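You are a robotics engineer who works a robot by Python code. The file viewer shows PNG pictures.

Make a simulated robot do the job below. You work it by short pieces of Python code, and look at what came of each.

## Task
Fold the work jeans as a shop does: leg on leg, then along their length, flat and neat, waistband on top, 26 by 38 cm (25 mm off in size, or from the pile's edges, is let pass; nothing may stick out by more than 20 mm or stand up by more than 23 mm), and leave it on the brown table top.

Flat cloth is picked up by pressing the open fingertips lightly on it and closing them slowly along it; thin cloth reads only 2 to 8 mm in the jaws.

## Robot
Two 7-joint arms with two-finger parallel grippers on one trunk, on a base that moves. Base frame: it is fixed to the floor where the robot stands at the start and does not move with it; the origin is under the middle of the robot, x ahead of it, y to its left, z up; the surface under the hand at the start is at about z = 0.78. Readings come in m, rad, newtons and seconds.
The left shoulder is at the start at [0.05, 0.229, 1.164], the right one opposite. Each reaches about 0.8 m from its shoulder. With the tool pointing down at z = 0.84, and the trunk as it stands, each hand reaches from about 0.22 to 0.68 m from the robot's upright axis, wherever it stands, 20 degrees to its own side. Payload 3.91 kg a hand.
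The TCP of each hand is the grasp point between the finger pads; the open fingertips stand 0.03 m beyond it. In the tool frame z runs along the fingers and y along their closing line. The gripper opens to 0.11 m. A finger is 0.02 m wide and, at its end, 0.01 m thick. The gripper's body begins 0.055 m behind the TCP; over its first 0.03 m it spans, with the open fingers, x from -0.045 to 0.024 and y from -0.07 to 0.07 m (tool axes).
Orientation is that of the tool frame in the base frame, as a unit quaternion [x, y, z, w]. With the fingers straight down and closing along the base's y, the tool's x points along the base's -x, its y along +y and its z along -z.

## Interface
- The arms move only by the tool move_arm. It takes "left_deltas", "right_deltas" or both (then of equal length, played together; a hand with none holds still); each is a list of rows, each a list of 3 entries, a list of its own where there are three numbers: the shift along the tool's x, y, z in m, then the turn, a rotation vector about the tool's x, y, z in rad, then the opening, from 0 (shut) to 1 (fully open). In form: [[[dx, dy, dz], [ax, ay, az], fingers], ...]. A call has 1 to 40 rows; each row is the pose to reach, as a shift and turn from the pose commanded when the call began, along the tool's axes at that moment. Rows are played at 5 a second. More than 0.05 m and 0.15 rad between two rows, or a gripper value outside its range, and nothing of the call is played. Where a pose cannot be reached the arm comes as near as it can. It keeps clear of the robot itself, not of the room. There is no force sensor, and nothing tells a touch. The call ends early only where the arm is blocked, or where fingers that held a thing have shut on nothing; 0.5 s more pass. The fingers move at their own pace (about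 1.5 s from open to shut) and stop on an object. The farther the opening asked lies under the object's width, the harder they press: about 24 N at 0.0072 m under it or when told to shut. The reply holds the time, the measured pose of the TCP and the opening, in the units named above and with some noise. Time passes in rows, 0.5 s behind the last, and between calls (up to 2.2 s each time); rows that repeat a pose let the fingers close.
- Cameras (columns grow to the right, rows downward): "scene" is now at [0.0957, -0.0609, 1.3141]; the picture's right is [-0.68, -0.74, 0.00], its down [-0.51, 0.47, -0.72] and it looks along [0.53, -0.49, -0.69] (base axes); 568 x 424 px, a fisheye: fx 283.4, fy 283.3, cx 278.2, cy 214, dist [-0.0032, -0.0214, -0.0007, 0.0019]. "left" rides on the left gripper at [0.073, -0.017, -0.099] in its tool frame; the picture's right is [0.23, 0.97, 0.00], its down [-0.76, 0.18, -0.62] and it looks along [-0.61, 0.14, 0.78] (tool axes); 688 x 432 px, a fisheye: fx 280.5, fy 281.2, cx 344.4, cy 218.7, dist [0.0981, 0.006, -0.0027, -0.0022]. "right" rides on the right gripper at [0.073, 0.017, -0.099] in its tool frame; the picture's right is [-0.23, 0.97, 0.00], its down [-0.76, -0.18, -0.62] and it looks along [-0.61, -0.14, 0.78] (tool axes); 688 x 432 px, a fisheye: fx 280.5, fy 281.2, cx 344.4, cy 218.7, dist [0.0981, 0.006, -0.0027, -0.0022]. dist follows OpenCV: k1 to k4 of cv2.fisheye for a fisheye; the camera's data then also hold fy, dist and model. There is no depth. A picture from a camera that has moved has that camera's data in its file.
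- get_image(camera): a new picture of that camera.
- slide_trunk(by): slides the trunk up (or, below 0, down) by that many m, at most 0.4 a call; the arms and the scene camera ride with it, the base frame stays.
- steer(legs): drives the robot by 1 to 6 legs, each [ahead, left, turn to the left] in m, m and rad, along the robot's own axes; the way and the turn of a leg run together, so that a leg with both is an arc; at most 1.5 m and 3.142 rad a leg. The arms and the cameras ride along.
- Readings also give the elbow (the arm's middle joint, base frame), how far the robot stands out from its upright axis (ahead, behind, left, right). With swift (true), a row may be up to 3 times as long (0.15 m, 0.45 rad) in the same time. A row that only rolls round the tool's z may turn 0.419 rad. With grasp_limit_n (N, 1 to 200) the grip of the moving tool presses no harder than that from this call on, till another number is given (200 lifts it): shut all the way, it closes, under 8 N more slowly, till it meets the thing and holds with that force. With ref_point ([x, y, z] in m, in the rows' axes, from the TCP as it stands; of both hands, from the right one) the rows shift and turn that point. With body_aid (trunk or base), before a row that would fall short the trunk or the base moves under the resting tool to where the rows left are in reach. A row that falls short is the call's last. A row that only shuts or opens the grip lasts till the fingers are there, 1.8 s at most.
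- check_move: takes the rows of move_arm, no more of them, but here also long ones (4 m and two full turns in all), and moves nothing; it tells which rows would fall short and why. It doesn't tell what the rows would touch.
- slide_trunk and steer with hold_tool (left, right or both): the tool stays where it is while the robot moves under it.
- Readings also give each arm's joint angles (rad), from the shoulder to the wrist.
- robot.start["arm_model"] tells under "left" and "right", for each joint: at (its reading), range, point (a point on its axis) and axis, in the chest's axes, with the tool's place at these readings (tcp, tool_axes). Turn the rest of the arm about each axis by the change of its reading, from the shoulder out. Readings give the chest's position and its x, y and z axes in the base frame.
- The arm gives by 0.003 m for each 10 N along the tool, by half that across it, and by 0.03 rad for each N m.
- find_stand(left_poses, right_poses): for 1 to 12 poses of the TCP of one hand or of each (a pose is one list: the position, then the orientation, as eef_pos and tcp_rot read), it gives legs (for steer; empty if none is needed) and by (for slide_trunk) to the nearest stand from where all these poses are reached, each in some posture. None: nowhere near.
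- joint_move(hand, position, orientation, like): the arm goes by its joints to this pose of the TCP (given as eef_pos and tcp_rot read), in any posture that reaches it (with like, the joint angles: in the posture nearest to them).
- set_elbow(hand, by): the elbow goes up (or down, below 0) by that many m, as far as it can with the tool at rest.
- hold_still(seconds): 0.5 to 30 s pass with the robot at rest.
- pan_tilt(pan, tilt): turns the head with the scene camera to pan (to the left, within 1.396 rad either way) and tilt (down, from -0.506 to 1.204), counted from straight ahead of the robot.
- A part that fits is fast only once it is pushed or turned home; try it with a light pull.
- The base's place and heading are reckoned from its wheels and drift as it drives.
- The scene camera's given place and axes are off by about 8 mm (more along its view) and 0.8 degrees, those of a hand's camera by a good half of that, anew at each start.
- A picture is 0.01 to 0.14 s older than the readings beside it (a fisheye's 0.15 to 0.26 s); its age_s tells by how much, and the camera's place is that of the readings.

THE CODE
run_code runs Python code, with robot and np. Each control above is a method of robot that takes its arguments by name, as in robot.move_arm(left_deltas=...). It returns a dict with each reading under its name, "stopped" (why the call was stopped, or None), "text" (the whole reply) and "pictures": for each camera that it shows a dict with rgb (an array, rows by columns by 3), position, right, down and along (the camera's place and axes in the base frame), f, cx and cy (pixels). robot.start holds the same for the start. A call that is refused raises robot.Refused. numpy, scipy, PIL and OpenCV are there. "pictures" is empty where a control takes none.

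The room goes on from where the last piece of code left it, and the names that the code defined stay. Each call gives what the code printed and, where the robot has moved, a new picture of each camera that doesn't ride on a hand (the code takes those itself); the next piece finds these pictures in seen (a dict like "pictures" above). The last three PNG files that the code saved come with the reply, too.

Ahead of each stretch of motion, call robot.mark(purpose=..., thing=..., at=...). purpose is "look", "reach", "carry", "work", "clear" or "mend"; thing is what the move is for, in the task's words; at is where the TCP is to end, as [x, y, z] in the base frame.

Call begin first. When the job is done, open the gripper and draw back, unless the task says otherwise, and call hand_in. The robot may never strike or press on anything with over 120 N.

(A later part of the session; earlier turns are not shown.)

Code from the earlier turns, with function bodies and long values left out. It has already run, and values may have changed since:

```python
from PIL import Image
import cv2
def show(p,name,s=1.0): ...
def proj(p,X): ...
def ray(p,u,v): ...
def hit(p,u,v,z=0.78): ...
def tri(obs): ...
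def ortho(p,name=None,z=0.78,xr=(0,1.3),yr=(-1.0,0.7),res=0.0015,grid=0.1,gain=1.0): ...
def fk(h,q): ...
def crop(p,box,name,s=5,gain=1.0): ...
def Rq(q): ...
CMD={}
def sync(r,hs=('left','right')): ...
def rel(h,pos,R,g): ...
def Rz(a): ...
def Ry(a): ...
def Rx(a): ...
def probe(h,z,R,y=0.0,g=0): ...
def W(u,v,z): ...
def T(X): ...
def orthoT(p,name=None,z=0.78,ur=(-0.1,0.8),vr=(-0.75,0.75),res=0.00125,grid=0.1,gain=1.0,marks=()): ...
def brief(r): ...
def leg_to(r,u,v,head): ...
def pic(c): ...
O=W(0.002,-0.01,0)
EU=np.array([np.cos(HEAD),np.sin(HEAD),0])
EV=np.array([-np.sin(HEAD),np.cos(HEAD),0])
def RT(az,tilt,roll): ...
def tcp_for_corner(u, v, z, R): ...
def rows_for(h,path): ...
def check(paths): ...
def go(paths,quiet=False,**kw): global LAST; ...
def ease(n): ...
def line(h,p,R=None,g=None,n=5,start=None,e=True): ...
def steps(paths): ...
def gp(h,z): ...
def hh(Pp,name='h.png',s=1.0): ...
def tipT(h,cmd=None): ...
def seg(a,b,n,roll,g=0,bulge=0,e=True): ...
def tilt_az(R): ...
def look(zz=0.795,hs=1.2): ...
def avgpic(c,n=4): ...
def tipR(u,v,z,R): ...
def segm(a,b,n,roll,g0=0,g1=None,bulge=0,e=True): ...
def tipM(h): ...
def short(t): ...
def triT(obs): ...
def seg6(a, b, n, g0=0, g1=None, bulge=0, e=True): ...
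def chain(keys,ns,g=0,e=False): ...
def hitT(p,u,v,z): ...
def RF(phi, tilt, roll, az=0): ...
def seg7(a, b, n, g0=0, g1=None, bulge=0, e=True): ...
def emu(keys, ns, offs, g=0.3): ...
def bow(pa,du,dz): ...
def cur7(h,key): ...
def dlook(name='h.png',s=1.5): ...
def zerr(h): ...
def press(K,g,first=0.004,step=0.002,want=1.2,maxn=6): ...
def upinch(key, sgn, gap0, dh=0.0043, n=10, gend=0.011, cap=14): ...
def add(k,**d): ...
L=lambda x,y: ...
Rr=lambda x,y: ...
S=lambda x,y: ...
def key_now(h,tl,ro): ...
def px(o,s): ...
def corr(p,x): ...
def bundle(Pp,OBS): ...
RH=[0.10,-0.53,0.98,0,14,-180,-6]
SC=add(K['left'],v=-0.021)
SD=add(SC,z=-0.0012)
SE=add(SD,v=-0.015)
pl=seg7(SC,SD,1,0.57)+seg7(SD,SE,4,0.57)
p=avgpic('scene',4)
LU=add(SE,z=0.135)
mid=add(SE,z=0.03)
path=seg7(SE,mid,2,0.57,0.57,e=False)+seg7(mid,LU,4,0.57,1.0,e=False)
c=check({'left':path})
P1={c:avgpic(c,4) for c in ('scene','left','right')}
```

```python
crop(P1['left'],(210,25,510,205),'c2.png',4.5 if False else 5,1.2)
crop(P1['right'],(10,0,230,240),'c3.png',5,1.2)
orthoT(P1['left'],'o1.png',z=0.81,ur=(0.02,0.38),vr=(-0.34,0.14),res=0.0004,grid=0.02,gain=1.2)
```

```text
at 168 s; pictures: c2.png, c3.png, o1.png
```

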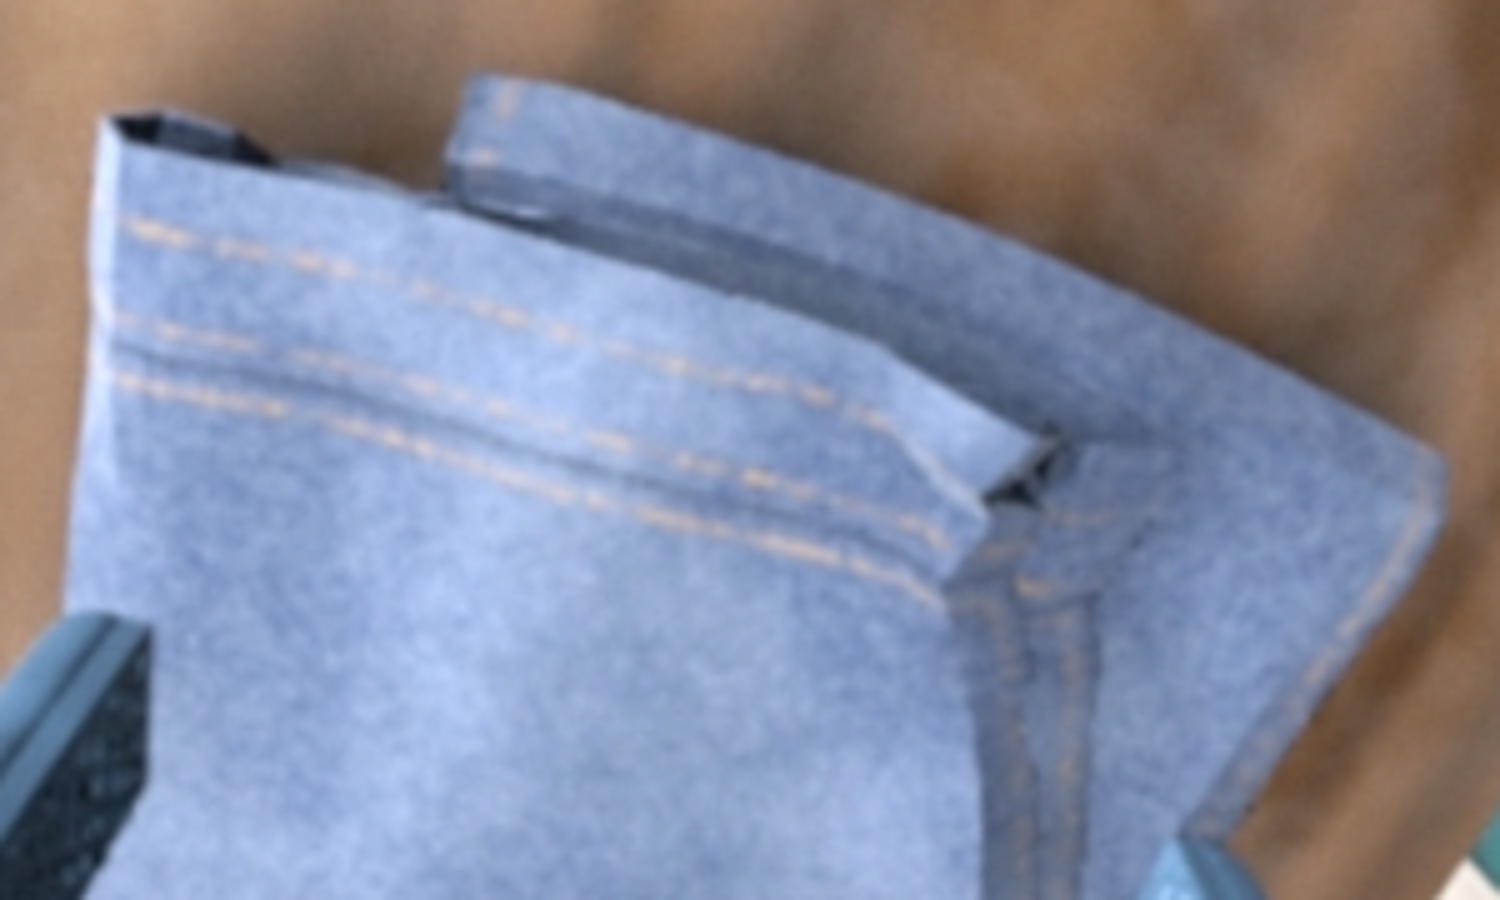

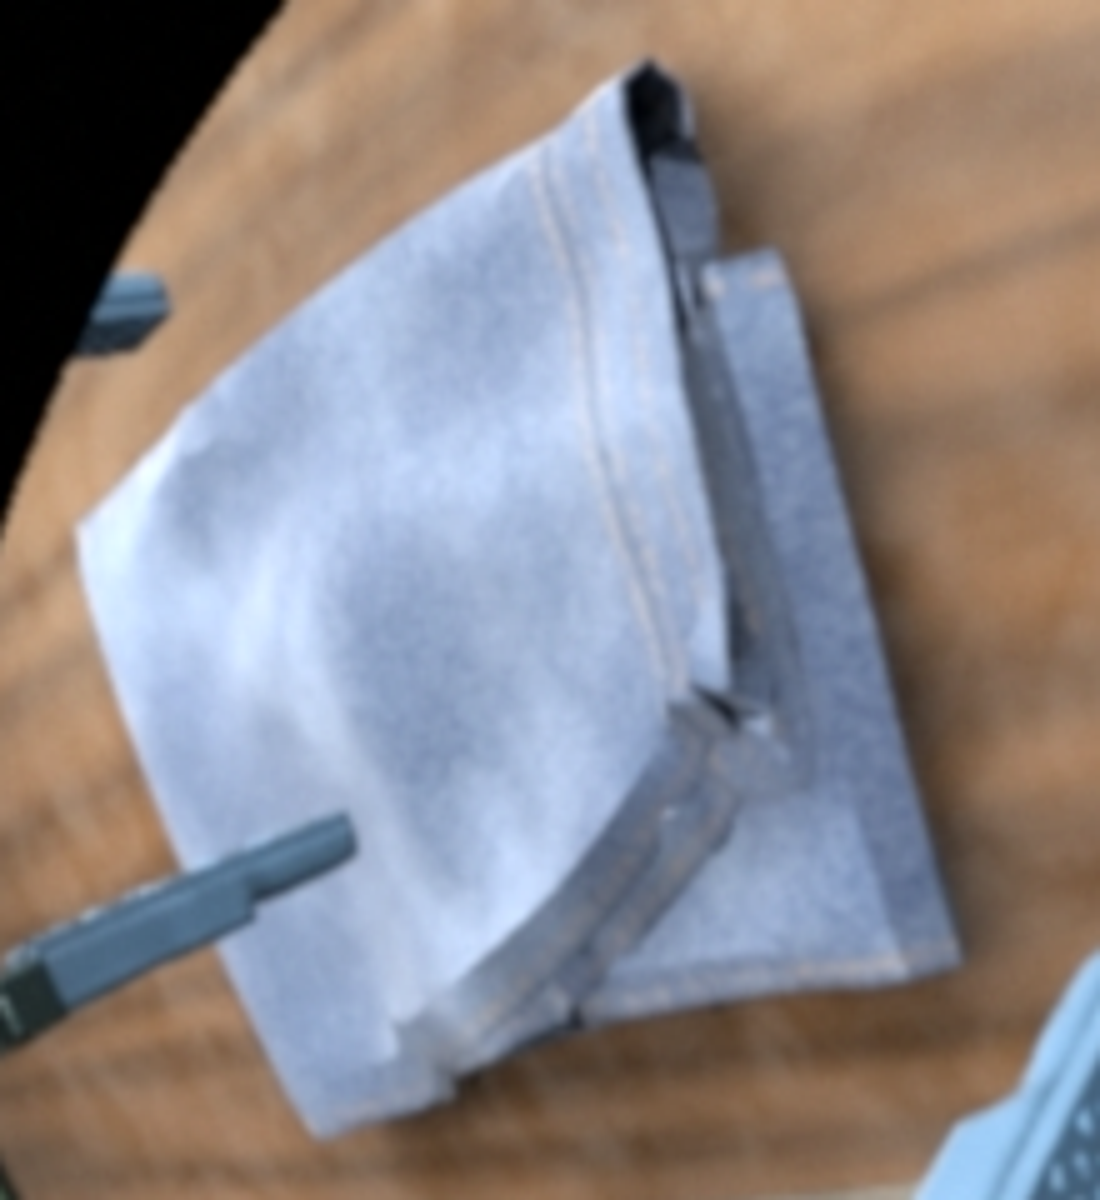

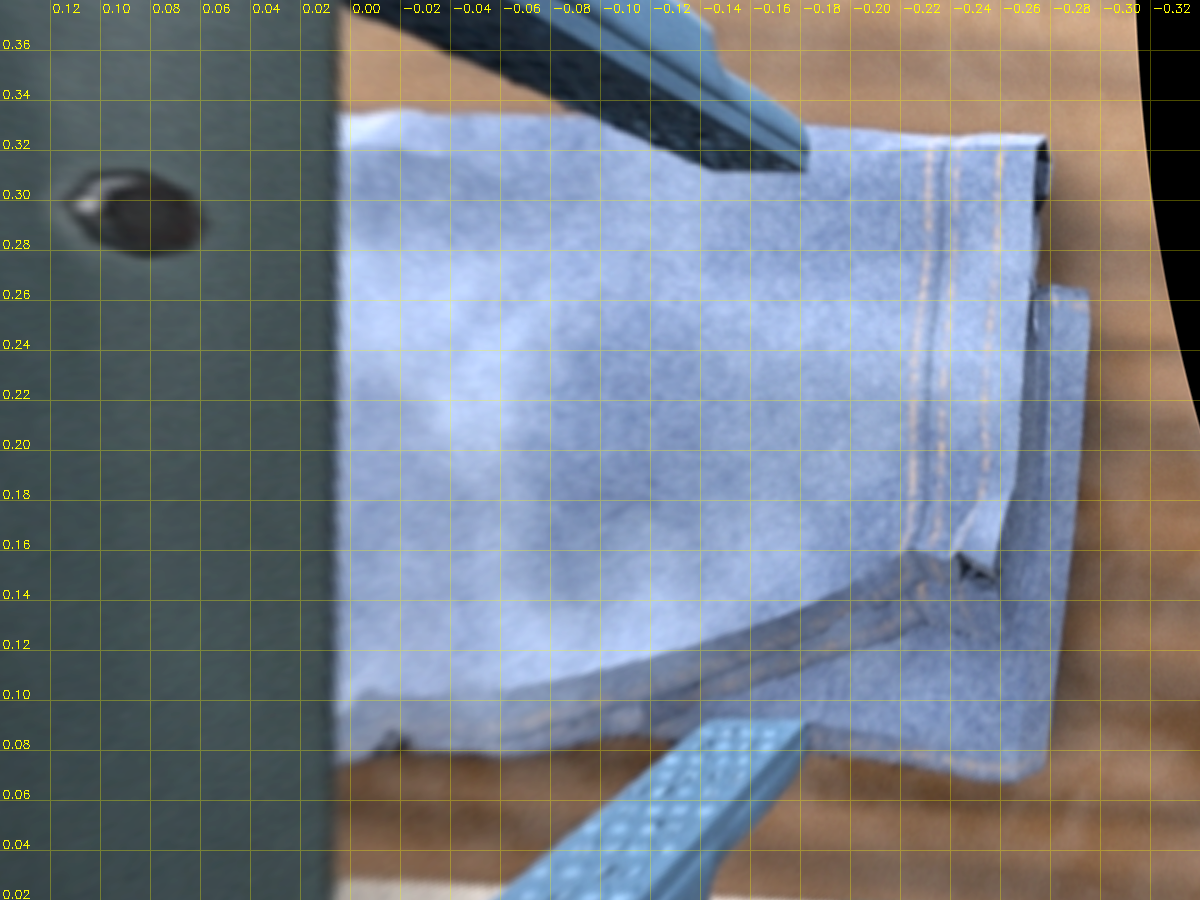

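```python
S_=px((80,185),6);L_=px((210,25),5);R_=px((10,0),5)
OBS={
'far waist corner':dict(scene=S_(1152,92),left=L_(108,118),right=R_(648,60)),
'hemfold far':dict(scene=S_(1205,226),left=L_(490,74),right=R_(775,250)),
'hemfold near':dict(left=L_(1445,462),right=R_(962,962)),
'kink':dict(scene=S_(1085,402),left=L_(985,500),right=R_(695,688)),
'band near tip':dict(scene=S_(1118,405),left=L_(1038,438),right=R_(728,690)),
'inner band near':dict(scene=S_(1148,552),left=L_(1185,445),right=R_(810,790)),
'near left':dict(scene=S_(88,638),right=R_(318,1135)),
'far left':dict(scene=S_(308,94),right=R_(78,528)),
'seam pt':dict(scene=S_(1015,428),left=L_(945,585),right=R_(672,705)),
'band bend':dict(scene=S_(1138,355),left=L_(880,345),right=R_(722,570)),
'crotch tip':dict(scene=S_(315,705),right=R_(455,1098)),
'crotch ridge':dict(scene=S_(350,582),right=R_(395,1020)),
'lower far band':dict(left=L_(235,135),right=R_(695,140)),
}
Q1=bundle(P1,OBS)
orthoT(Q1['left'],'o1.png',z=0.815,ur=(0.02,0.38),vr=(-0.34,0.14),res=0.0004,grid=0.02,gain=1.2)
orthoT(Q1['scene'],'o2.png',z=0.815,ur=(0.02,0.38),vr=(-0.34,0.14),res=0.0004,grid=0.02,gain=1.6)
orthoT(Q1['right'],'o3.png',z=0.815,ur=(0.02,0.38),vr=(-0.34,0.14),res=0.0004,grid=0.02,gain=1.2)
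```

```text
far waist corner     [ 0.33  -0.276  0.803] [0.7, 0.3, 0.3]
hemfold far          [ 0.266 -0.295  0.797] [0.6, 0.7, 1.5]
hemfold near         [ 0.067 -0.278  0.8  ] [0.3, 0.4]
kink                 [ 0.166 -0.25   0.83 ] [1.1, 0.5, 0.7]
band near tip        [ 0.161 -0.263  0.832] [1.4, 0.1, 0.7]
inner band near      [ 0.128 -0.266  0.816] [4.6, 0.5, 1.6]
near left            [0.072 0.093 0.816] [0.4, 0.4]
far left             [0.334 0.084 0.812] [0.4, 0.3]
seam pt              [ 0.164 -0.229  0.82 ] [0.1, 0.1, 0.1]
band bend            [ 0.19  -0.269  0.824] [0.4, 0.2, 0.3]
crotch tip           [0.066 0.006 0.797] [0.2, 0.2]
crotch ridge         [ 0.105 -0.006  0.812] [0.1, 0.1]
lower far band       [ 0.309 -0.275  0.792] [0.3, 0.5]
[[-0.0032 -0.0003 -0.018  -0.0028  0.0009 -0.0007]
 [-0.0008 -0.0022  0.0097  0.0011 -0.0018  0.0023]
 [ 0.0016  0.0045 -0.0023  0.      0.0014 -0.002 ]]
at 168 s; pictures: o1.png, o2.png, o3.png
```

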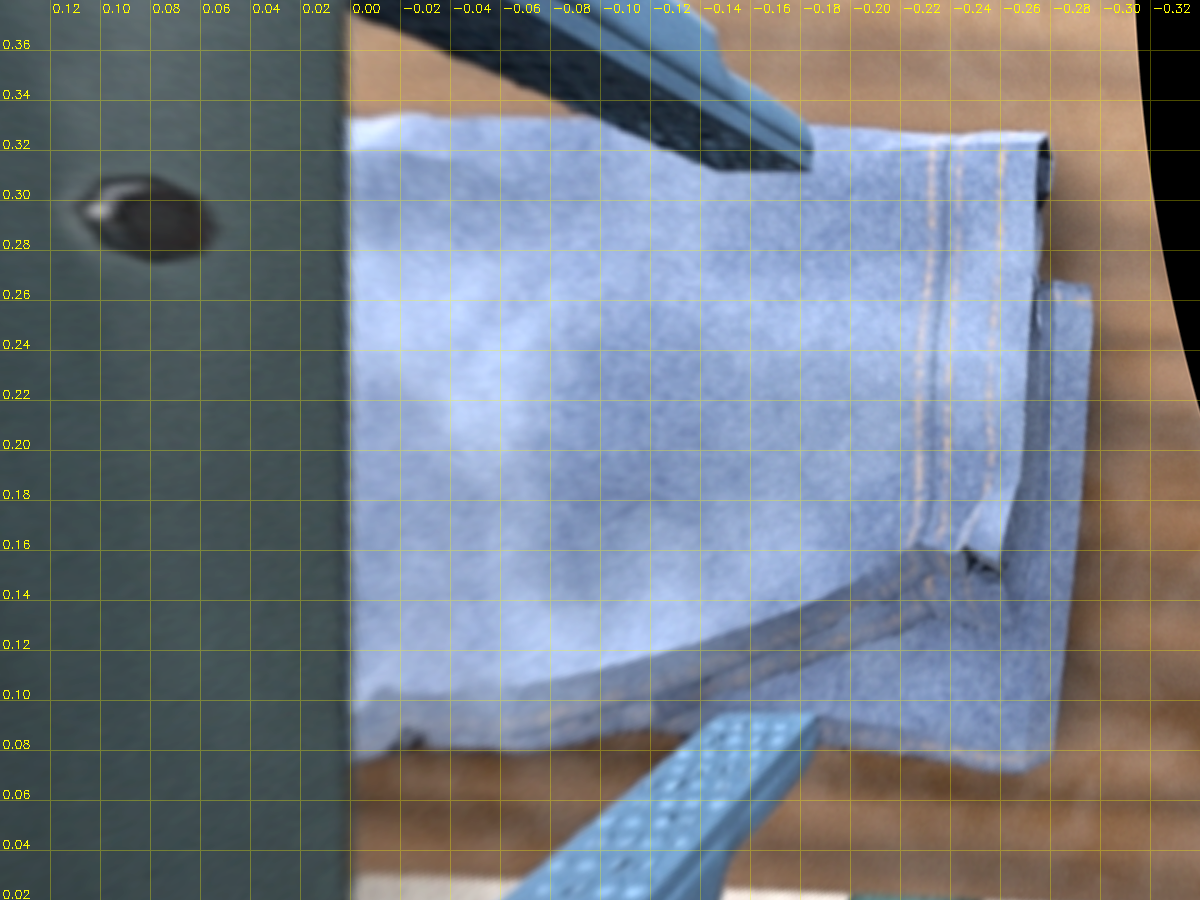

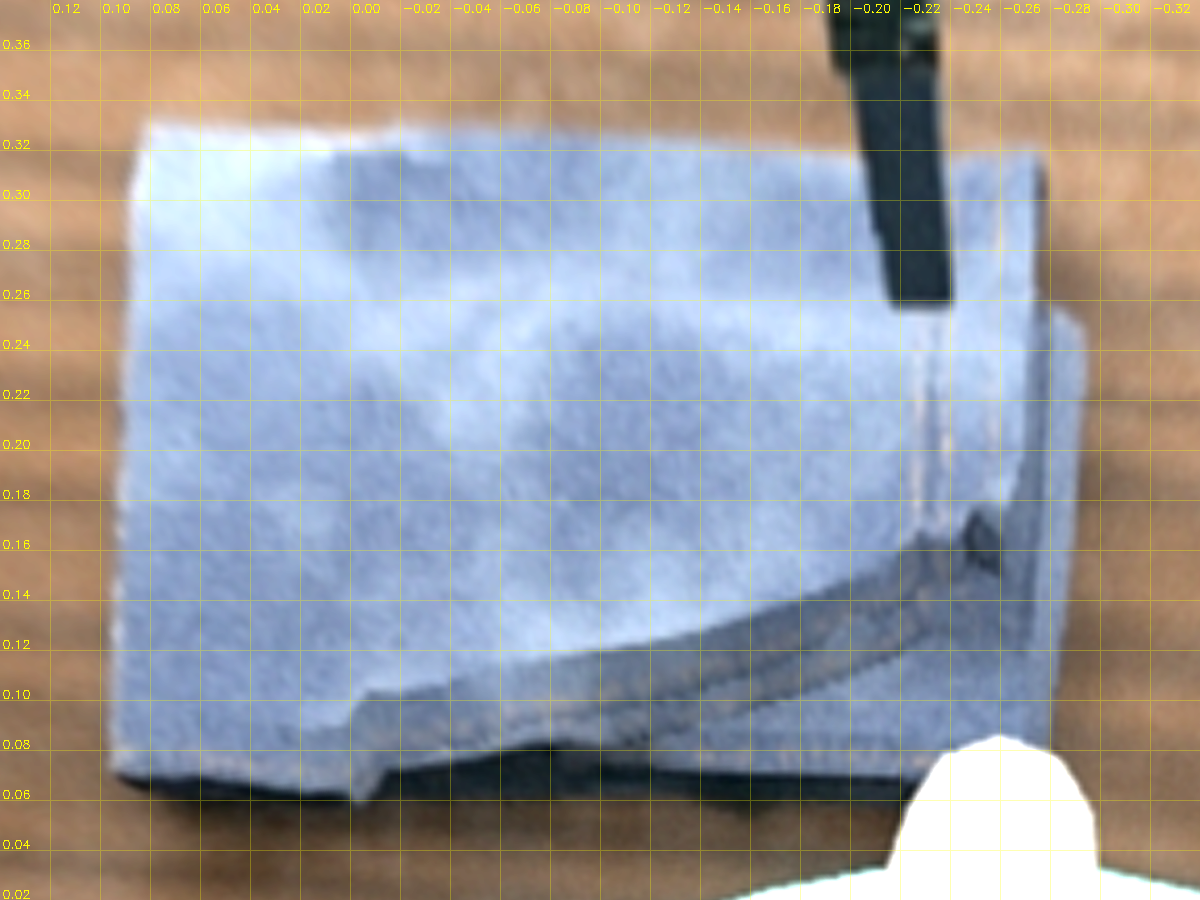

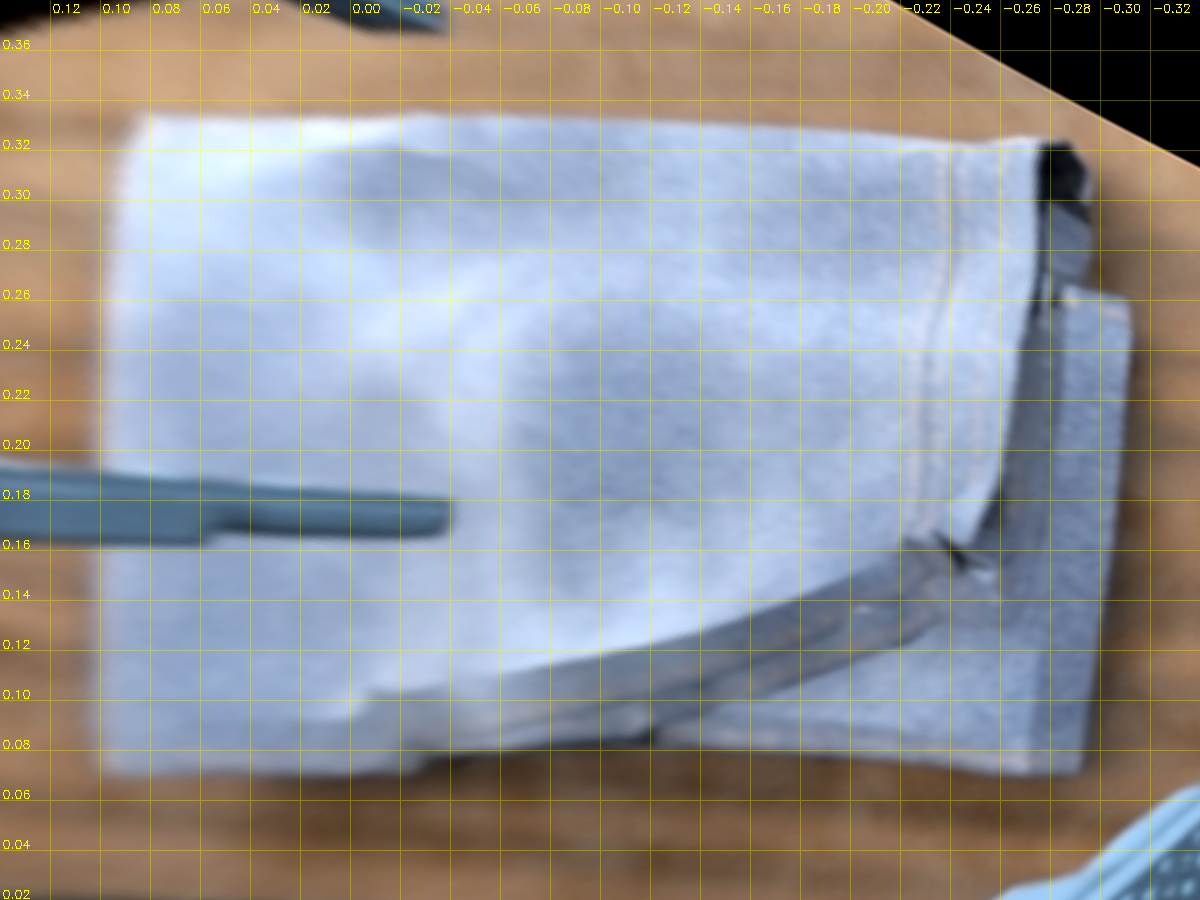

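```python
def lowkey(u,ve,ze,gap,al):
    a=np.deg2rad(al);d=gap/2+0.01
    return [u,ve+d*np.sin(a),ze+d*np.cos(a),0,0,-180,-(90-al)]
for al in (30,35):
    PRE=lowkey(0.288,-0.318,0.796,0.06,al)
    path=seg7(RH,PRE,12,1.0,0.06/0.11)
    print(al,PRE);steps({'right':path})
    INS=lowkey(0.288,-0.262,0.785,0.06,al)
    PULL=add(INS,v=-0.03,z=0.025)
    print(check({'right':path+seg7(PRE,INS,4,0.06/0.11)+seg7(INS,PULL,4,0.0)}))
    R=path[-1][1];print(np.round([[R[:,i]@EU,R[:,i]@EV,R[2,i]] for i in range(3)],2))
crop(P1['right'],(125,0,185,75),'c3.png',14,1.8)
crop(P1['left'],(222,30,322,80),'c2.png',13,1.8)
```

```text
30 [0.288, np.float64(-0.298), np.float64(0.8306410161513775), 0, 0, -180, -60]
right 12 0.0342 0.101
every row is in reach
[[ 1.    0.    0.  ]
 [ 0.   -0.5  -0.87]
 [-0.    0.87 -0.5 ]]
35 [0.288, np.float64(-0.29505694254595816), np.float64(0.8287660817715597), 0, 0, -180, -55]
right 12 0.0345 0.092
every row is in reach
[[ 1.    0.    0.  ]
 [ 0.   -0.57 -0.82]
 [ 0.    0.82 -0.57]]
at 168 s; pictures: scene, c3.png, c2.png
```

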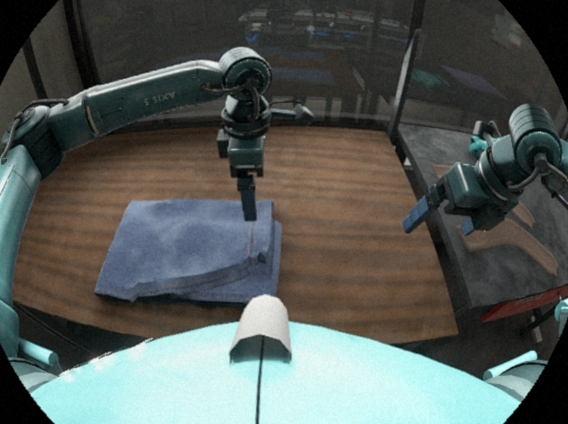

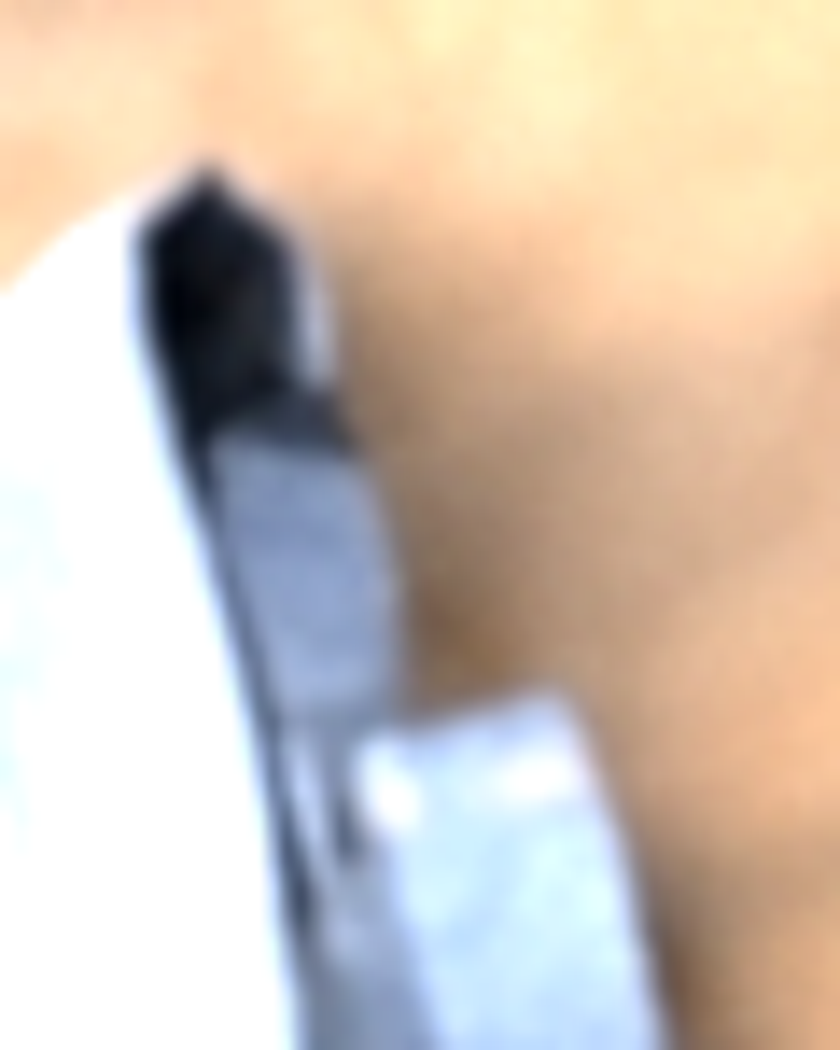

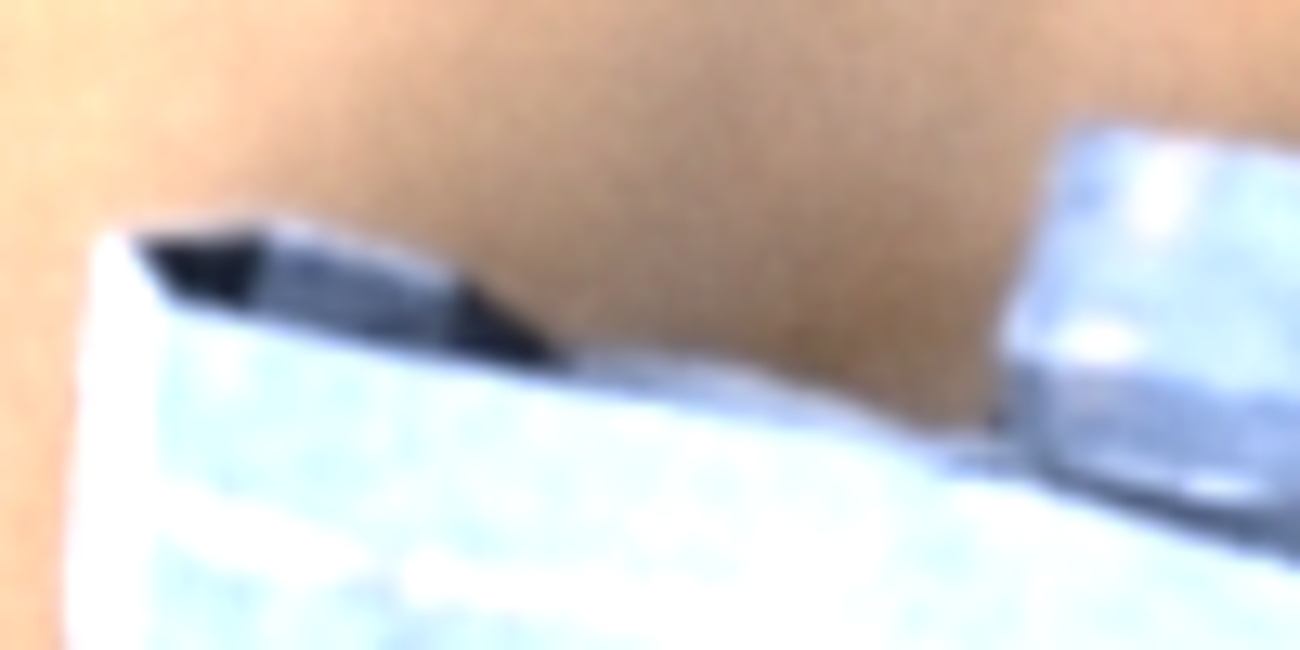

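```python
GAP=0.06
PRE=lowkey(0.288,-0.325,0.80,GAP,31)
path=seg7(RH,PRE,11,1.0,GAP/0.11)
steps({'right':path})
c=check({'right':path});print(c)
if c.startswith('every'):
    robot.mark(purpose='reach',thing='waistband of the work jeans',at=[float(x) for x in path[-1][0]])
    r=go({'right':path})
P2={c:avgpic(c,4) for c in ('scene','left','right')}
hh(P2,'h.png',1.6)
```

```text
right 11 0.0367 0.109
every row is in reach
t=170.9 stop=None base=[0.1571, -0.1907, -0.461]
 left T=[ 0.2182 -0.2432  0.9635] g=0.1101 q=[ 1.61  0.34 -1.57  1.59 -1.53  1.58 -0.31]
 right T=[ 0.2872 -0.33    0.8496] g=0.0603 q=[ 0.95  0.53 -1.12  1.23 -1.12  1.02  0.25]
 chest [-0.245 -0.275  1.138]
  err right [-0.8  0.1 -0.1] [ 0.003 -0.004  0.   ] g 0.0603
at 171 s; pictures: scene, h.png
```

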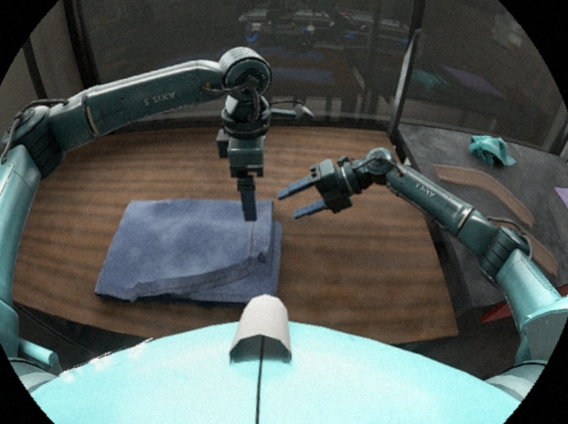

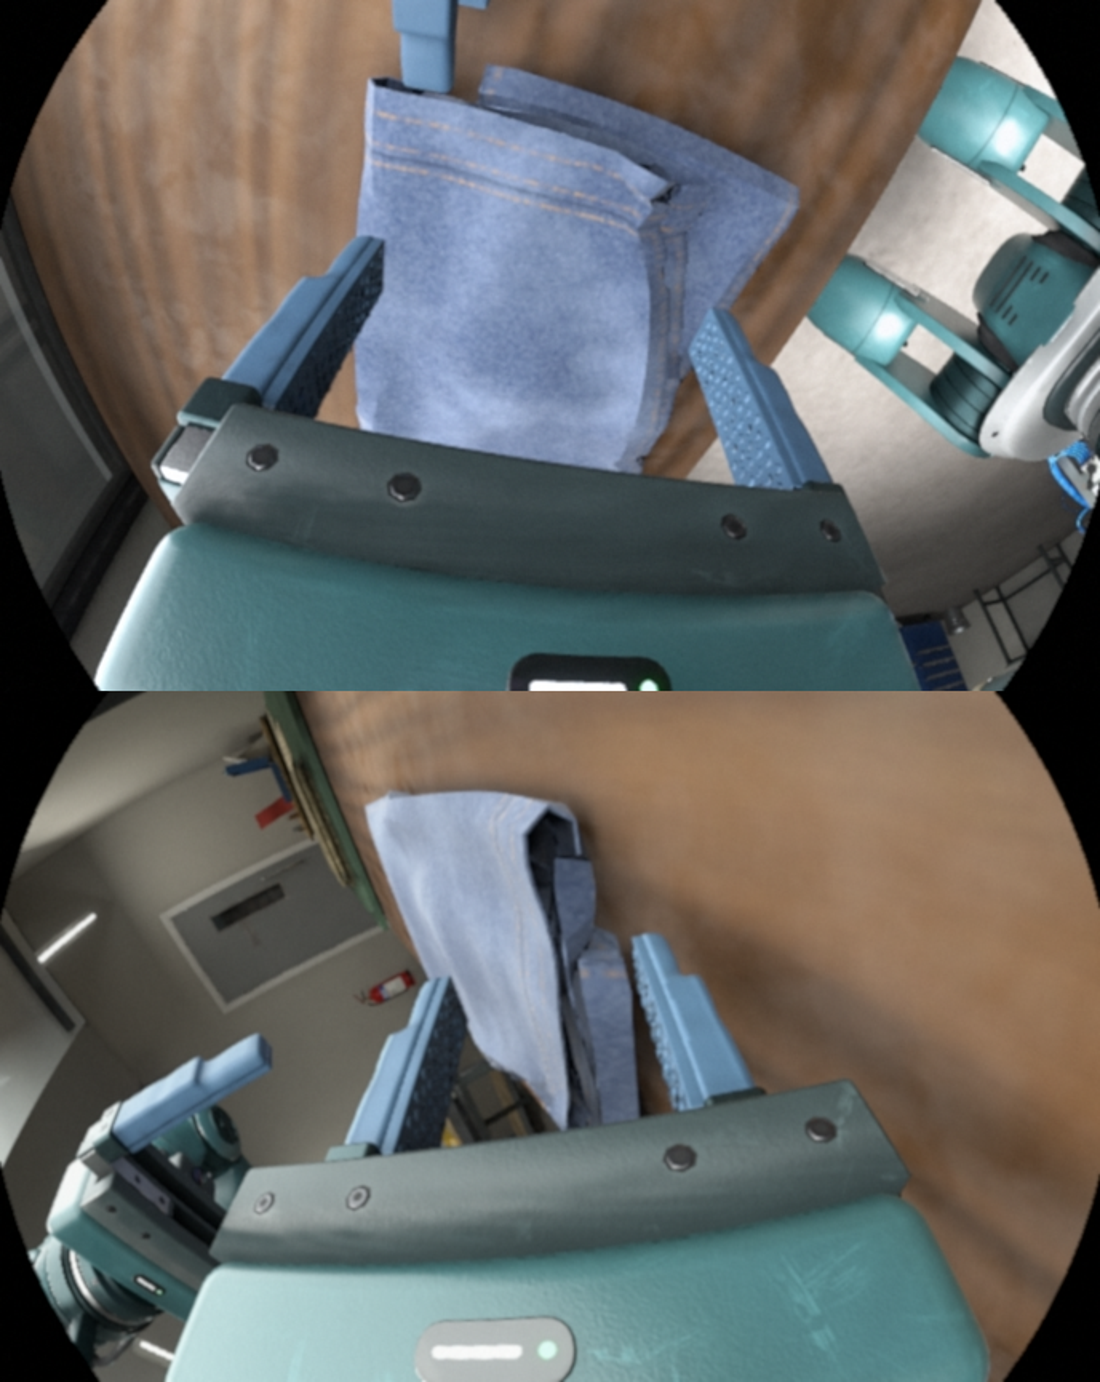

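```python
def sideT(p,name,v,ur=(0.10,0.35),zr=(0.76,0.86),res=0.0002,gain=1.5):
    us=np.arange(ur[0],ur[1],res);zs=np.arange(zr[1],zr[0],-res)
    Z,U=np.meshgrid(zs,us,indexing='ij')
    X=O+U[...,None]*EU+v*EV;X[...,2]=Z
    uv,th=proj(p,X)
    im=cv2.remap(p['rgb'],uv[...,0].astype('f4'),uv[...,1].astype('f4'),cv2.INTER_CUBIC)
    im=np.clip(255*(im/255.)**0.7*gain,0,255).astype('u1');o=im.copy()
    for x in np.arange(ur[0],ur[1],0.01):
        c=int(round((x-ur[0])/res));cv2.line(o,(c,0),(c,im.shape[0]),(255,255,0),1)
        for q in (im,o): cv2.putText(q,'%.2f'%x,(c+2,12),0,0.4,(255,255,0))
    for z in np.arange(zr[0],zr[1],0.01):
        r=int(round((zr[1]-z)/res));cv2.line(o,(0,r),(im.shape[1],r),(255,255,0),1)
        for q in (im,o): cv2.putText(q,'%.2f'%z,(2,r-2),0,0.4,(255,255,0))
    Image.fromarray(cv2.addWeighted(im,0.75,o,0.25,0)).save(name)
sideT(P2['right'],'s1.png',-0.275,gain=1.15)
crop(P2['right'],(300,50,430,280),'c3.png',6,1.6)
print(T(P2['right']['position']))
```

```text
[ 0.36104919 -0.42319831  0.886     ]
at 171 s; pictures: s1.png, c3.png
```

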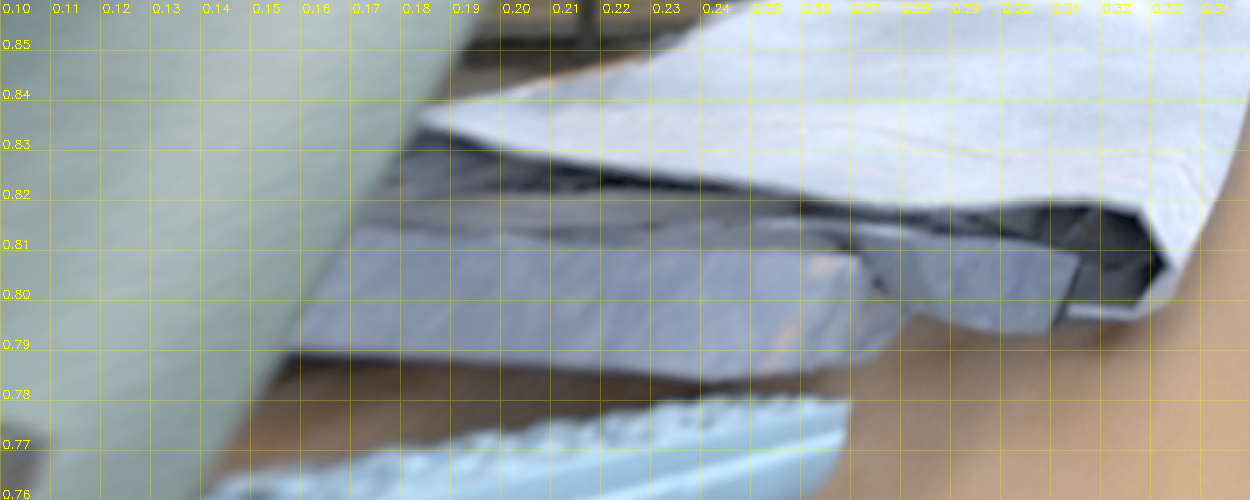

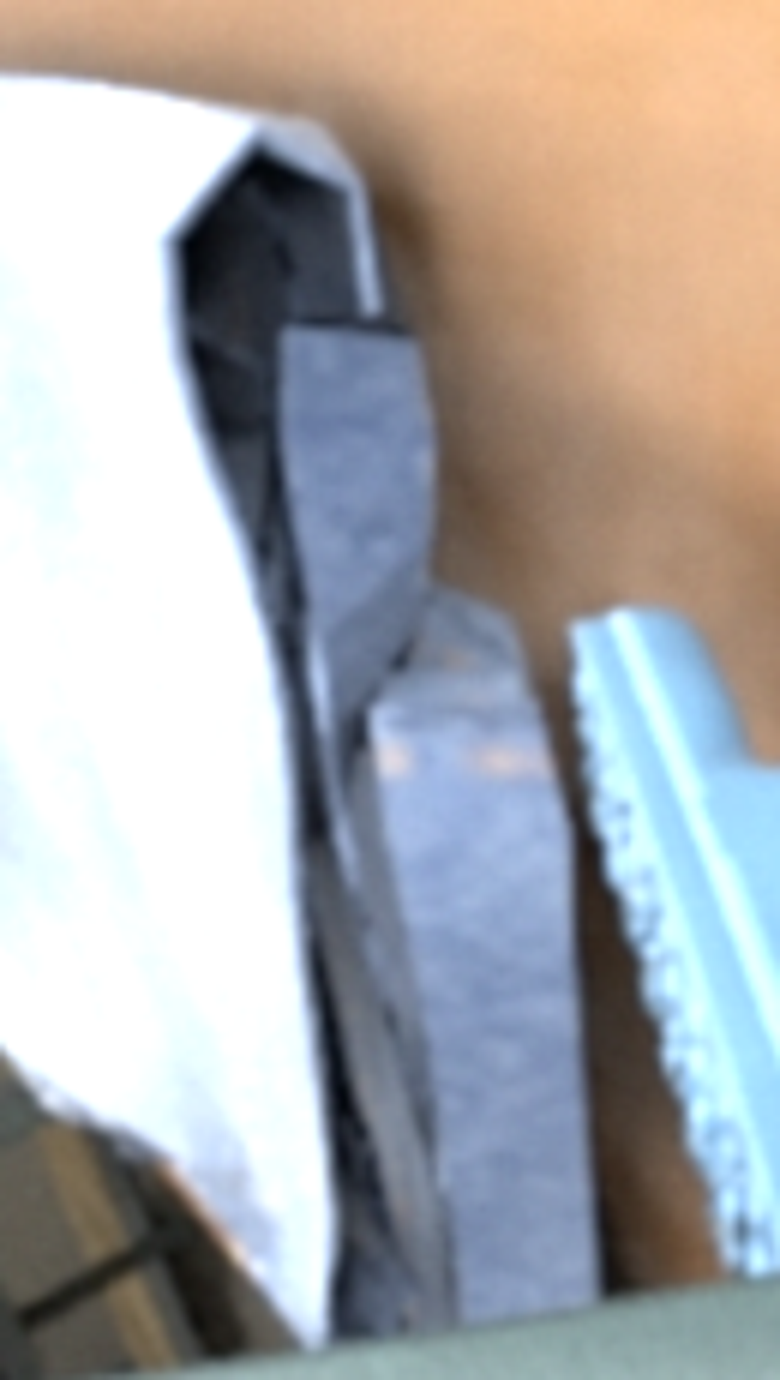

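```python
A_=px((300,50),6);B_=px((125,0),14);C_=px((222,30),13)
pts={'curl top far':((283,325),(215,435)),'curl bottom far':((415,335),(358,458)),'loop far top':((372,705),(360,745)),'far corner':((258,135),(208,165)),'top band bend':((172,240),(138,240)),'low corner':((352,190),(295,245)),'curl bottom mid':((436,470),(402,580)),'stitch':((390,760),(395,800)),'stitch2':((510,762),(535,775))}
for n,(a,b) in pts.items(): print(n,triT([(P2['right'],*A_(*a)),(P1['right'],*B_(*b))]))
# where does the lower fingertip project?
p,R,_=CMD['right']
for sx in (0.01,-0.01):
  for dy in (0.03,0.04):
    X=p+0.03*R[:,2]+dy*R[:,1]+sx*R[:,0]
    uv=proj(P2['right'],X)[0];print(sx,dy,np.round(T(X),4),np.round([(uv[0]-300+0.5)*6,(uv[1]-50+0.5)*6]))
```

```text
curl top far (array([ 0.3115, -0.2632,  0.8009]), array([0.0013, 0.0013]))
curl bottom far (array([ 0.3072, -0.2693,  0.7887]), array([0.0013, 0.0013]))
loop far top (array([ 0.2725, -0.2772,  0.808 ]), array([0.0012, 0.0012]))
far corner (array([ 0.3338, -0.2751,  0.8053]), array([0.0012, 0.0012]))
top band bend (array([ 0.3261, -0.2727,  0.8151]), array([0.0017, 0.0017]))
low corner (array([ 0.326 , -0.2759,  0.7969]), array([0.0011, 0.0011]))
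curl bottom mid (array([ 0.2927, -0.2722,  0.7908]), array([0.0016, 0.0016]))
stitch (array([ 0.2661, -0.2792,  0.8081]), array([0.0014, 0.0014]))
stitch2 (array([ 0.2649, -0.2885,  0.7985]), array([0.0013, 0.0013]))
0.01 0.03 [ 0.298  -0.3198  0.8086] [601. 604.]
0.01 0.04 [ 0.298 -0.325  0.8  ] [718. 583.]
-0.01 0.03 [ 0.278  -0.3198  0.8086] [626. 805.]
-0.01 0.04 [ 0.278 -0.325  0.8  ] [735. 786.]
at 171 s; pictures: none, as the robot has not moved
```

```python
KA=lowkey(0.289,-0.291,0.7825,GAP,31)
path=seg7(PRE,KA,4,GAP/0.11)
steps({'right':path})
c=check({'right':path});print(c)
if c.startswith('every'):
    robot.mark(purpose='reach',thing='waistband of the work jeans',at=[float(x) for x in path[-1][0]])
    r=go({'right':path})
P3={c:avgpic(c,3) for c in ('left','right')}
crop(P3['right'],(250,20,470,280),'c3.png',5,1.4)
sideT(P3['right'],'s1.png',-0.275,gain=1.15)
```

```text
right 4 0.0114 0.0
every row is in reach
t=172.2 stop=None base=[0.1571, -0.1908, -0.461]
 left T=[ 0.2175 -0.2435  0.9636] g=0.1101 q=[ 1.61  0.34 -1.57  1.59 -1.53  1.58 -0.31]
 right T=[ 0.2889 -0.2997  0.835 ] g=0.0598 q=[ 0.94  0.45 -1.15  1.18 -1.15  0.97  0.26]
 chest [-0.246 -0.275  1.138]
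  err right [-0.1 -3.6  2.8] [-0.001 -0.005 -0.002] g 0.0598
at 172 s; pictures: scene, c3.png, s1.png
```

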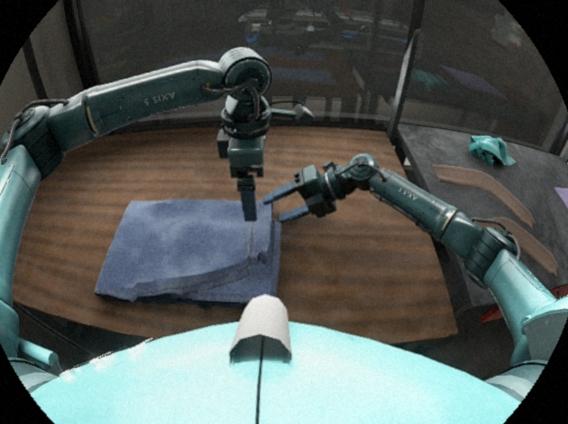

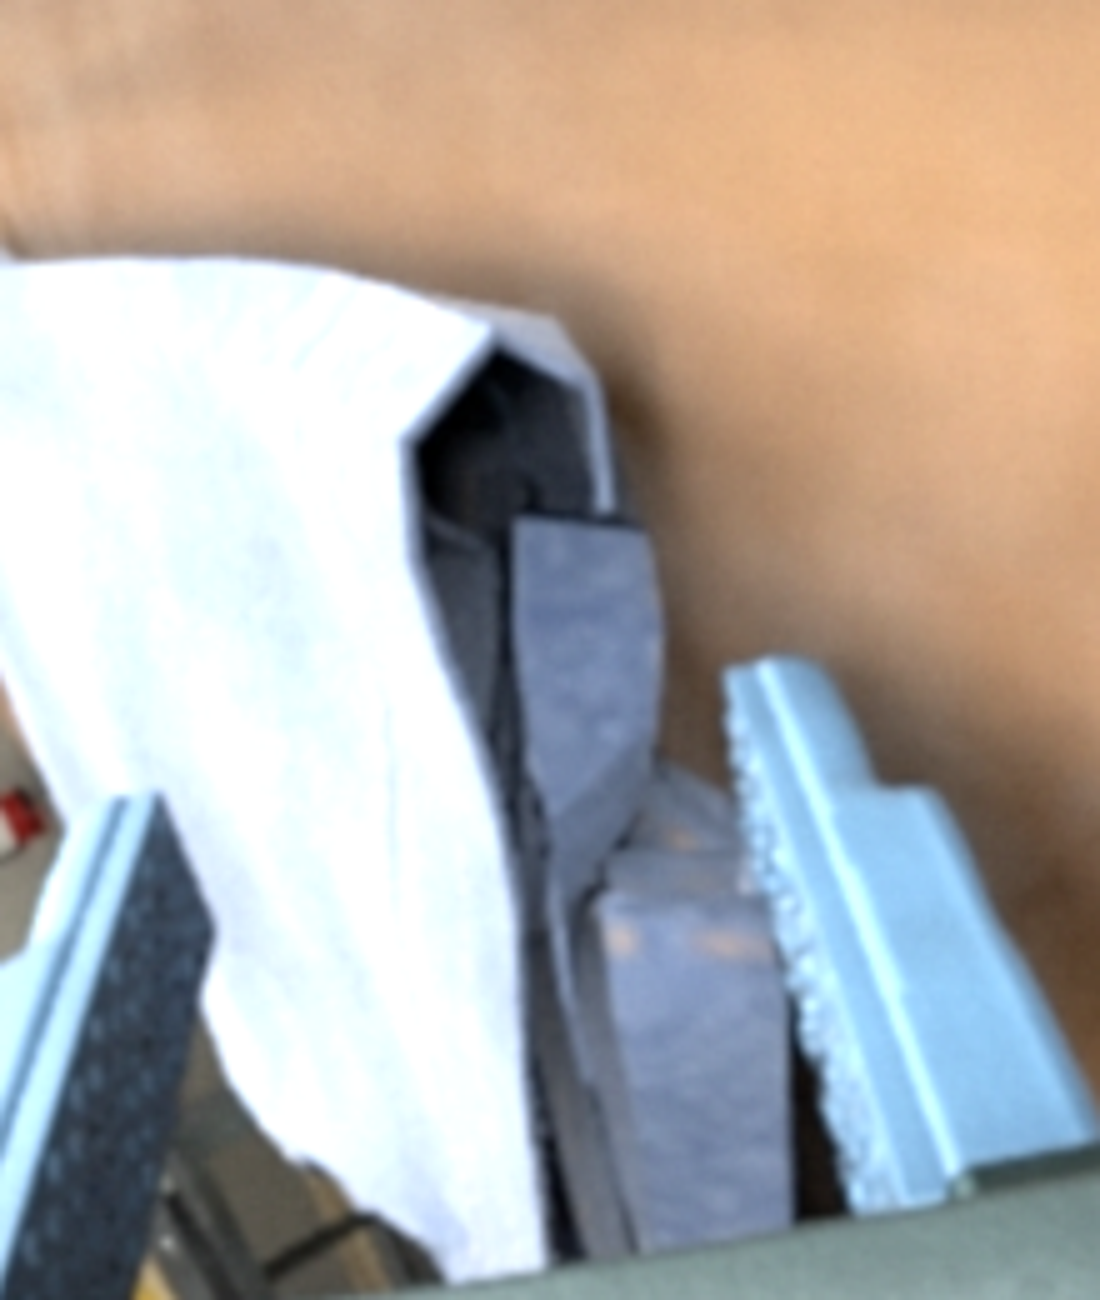

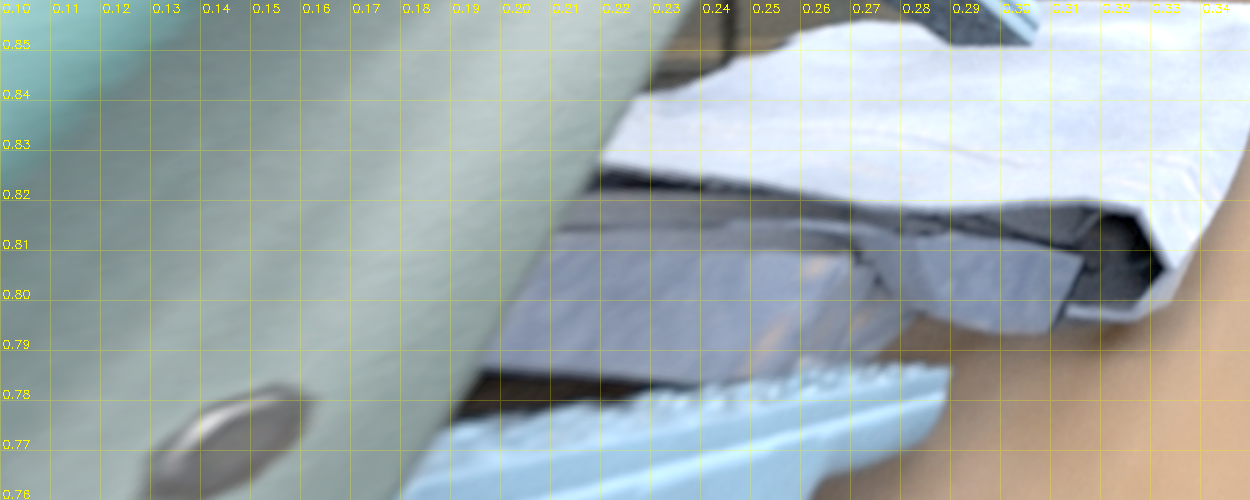

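```python
KB=lowkey(0.290,-0.284,0.7868,GAP,31)
KC=lowkey(0.290,-0.259,0.7868,GAP,31)
path=seg7(KA,KB,1,GAP/0.11)+seg7(KB,KC,4,GAP/0.11)
steps({'right':path})
c=check({'right':path});print(c)
if c.startswith('every'):
    robot.mark(purpose='reach',thing='waistband of the work jeans',at=[float(x) for x in path[-1][0]])
    r=go({'right':path})
P4={c:avgpic(c,3) for c in ('left','right')}
crop(P4['right'],(250,20,470,280),'c3.png',5,1.4)
orthoT(P4['left'],'o1.png',z=0.81,ur=(0.02,0.38),vr=(-0.34,0.0),res=0.0004,grid=0.02,gain=1.2)
```

```text
right 5 0.0083 0.0
every row is in reach
t=173.5 stop=None base=[0.1572, -0.1907, -0.461]
 left T=[ 0.2181 -0.2429  0.9634] g=0.1101 q=[ 1.61  0.34 -1.57  1.59 -1.53  1.58 -0.31]
 right T=[ 0.2898 -0.2649  0.8366] g=0.0603 q=[ 0.96  0.38 -1.17  1.16 -1.18  0.94  0.3 ]
 chest [-0.245 -0.275  1.138]
  err right [-0.2 -0.8  0.1] [ 0.001 -0.003 -0.002] g 0.0603
at 174 s; pictures: scene, c3.png, o1.png
```

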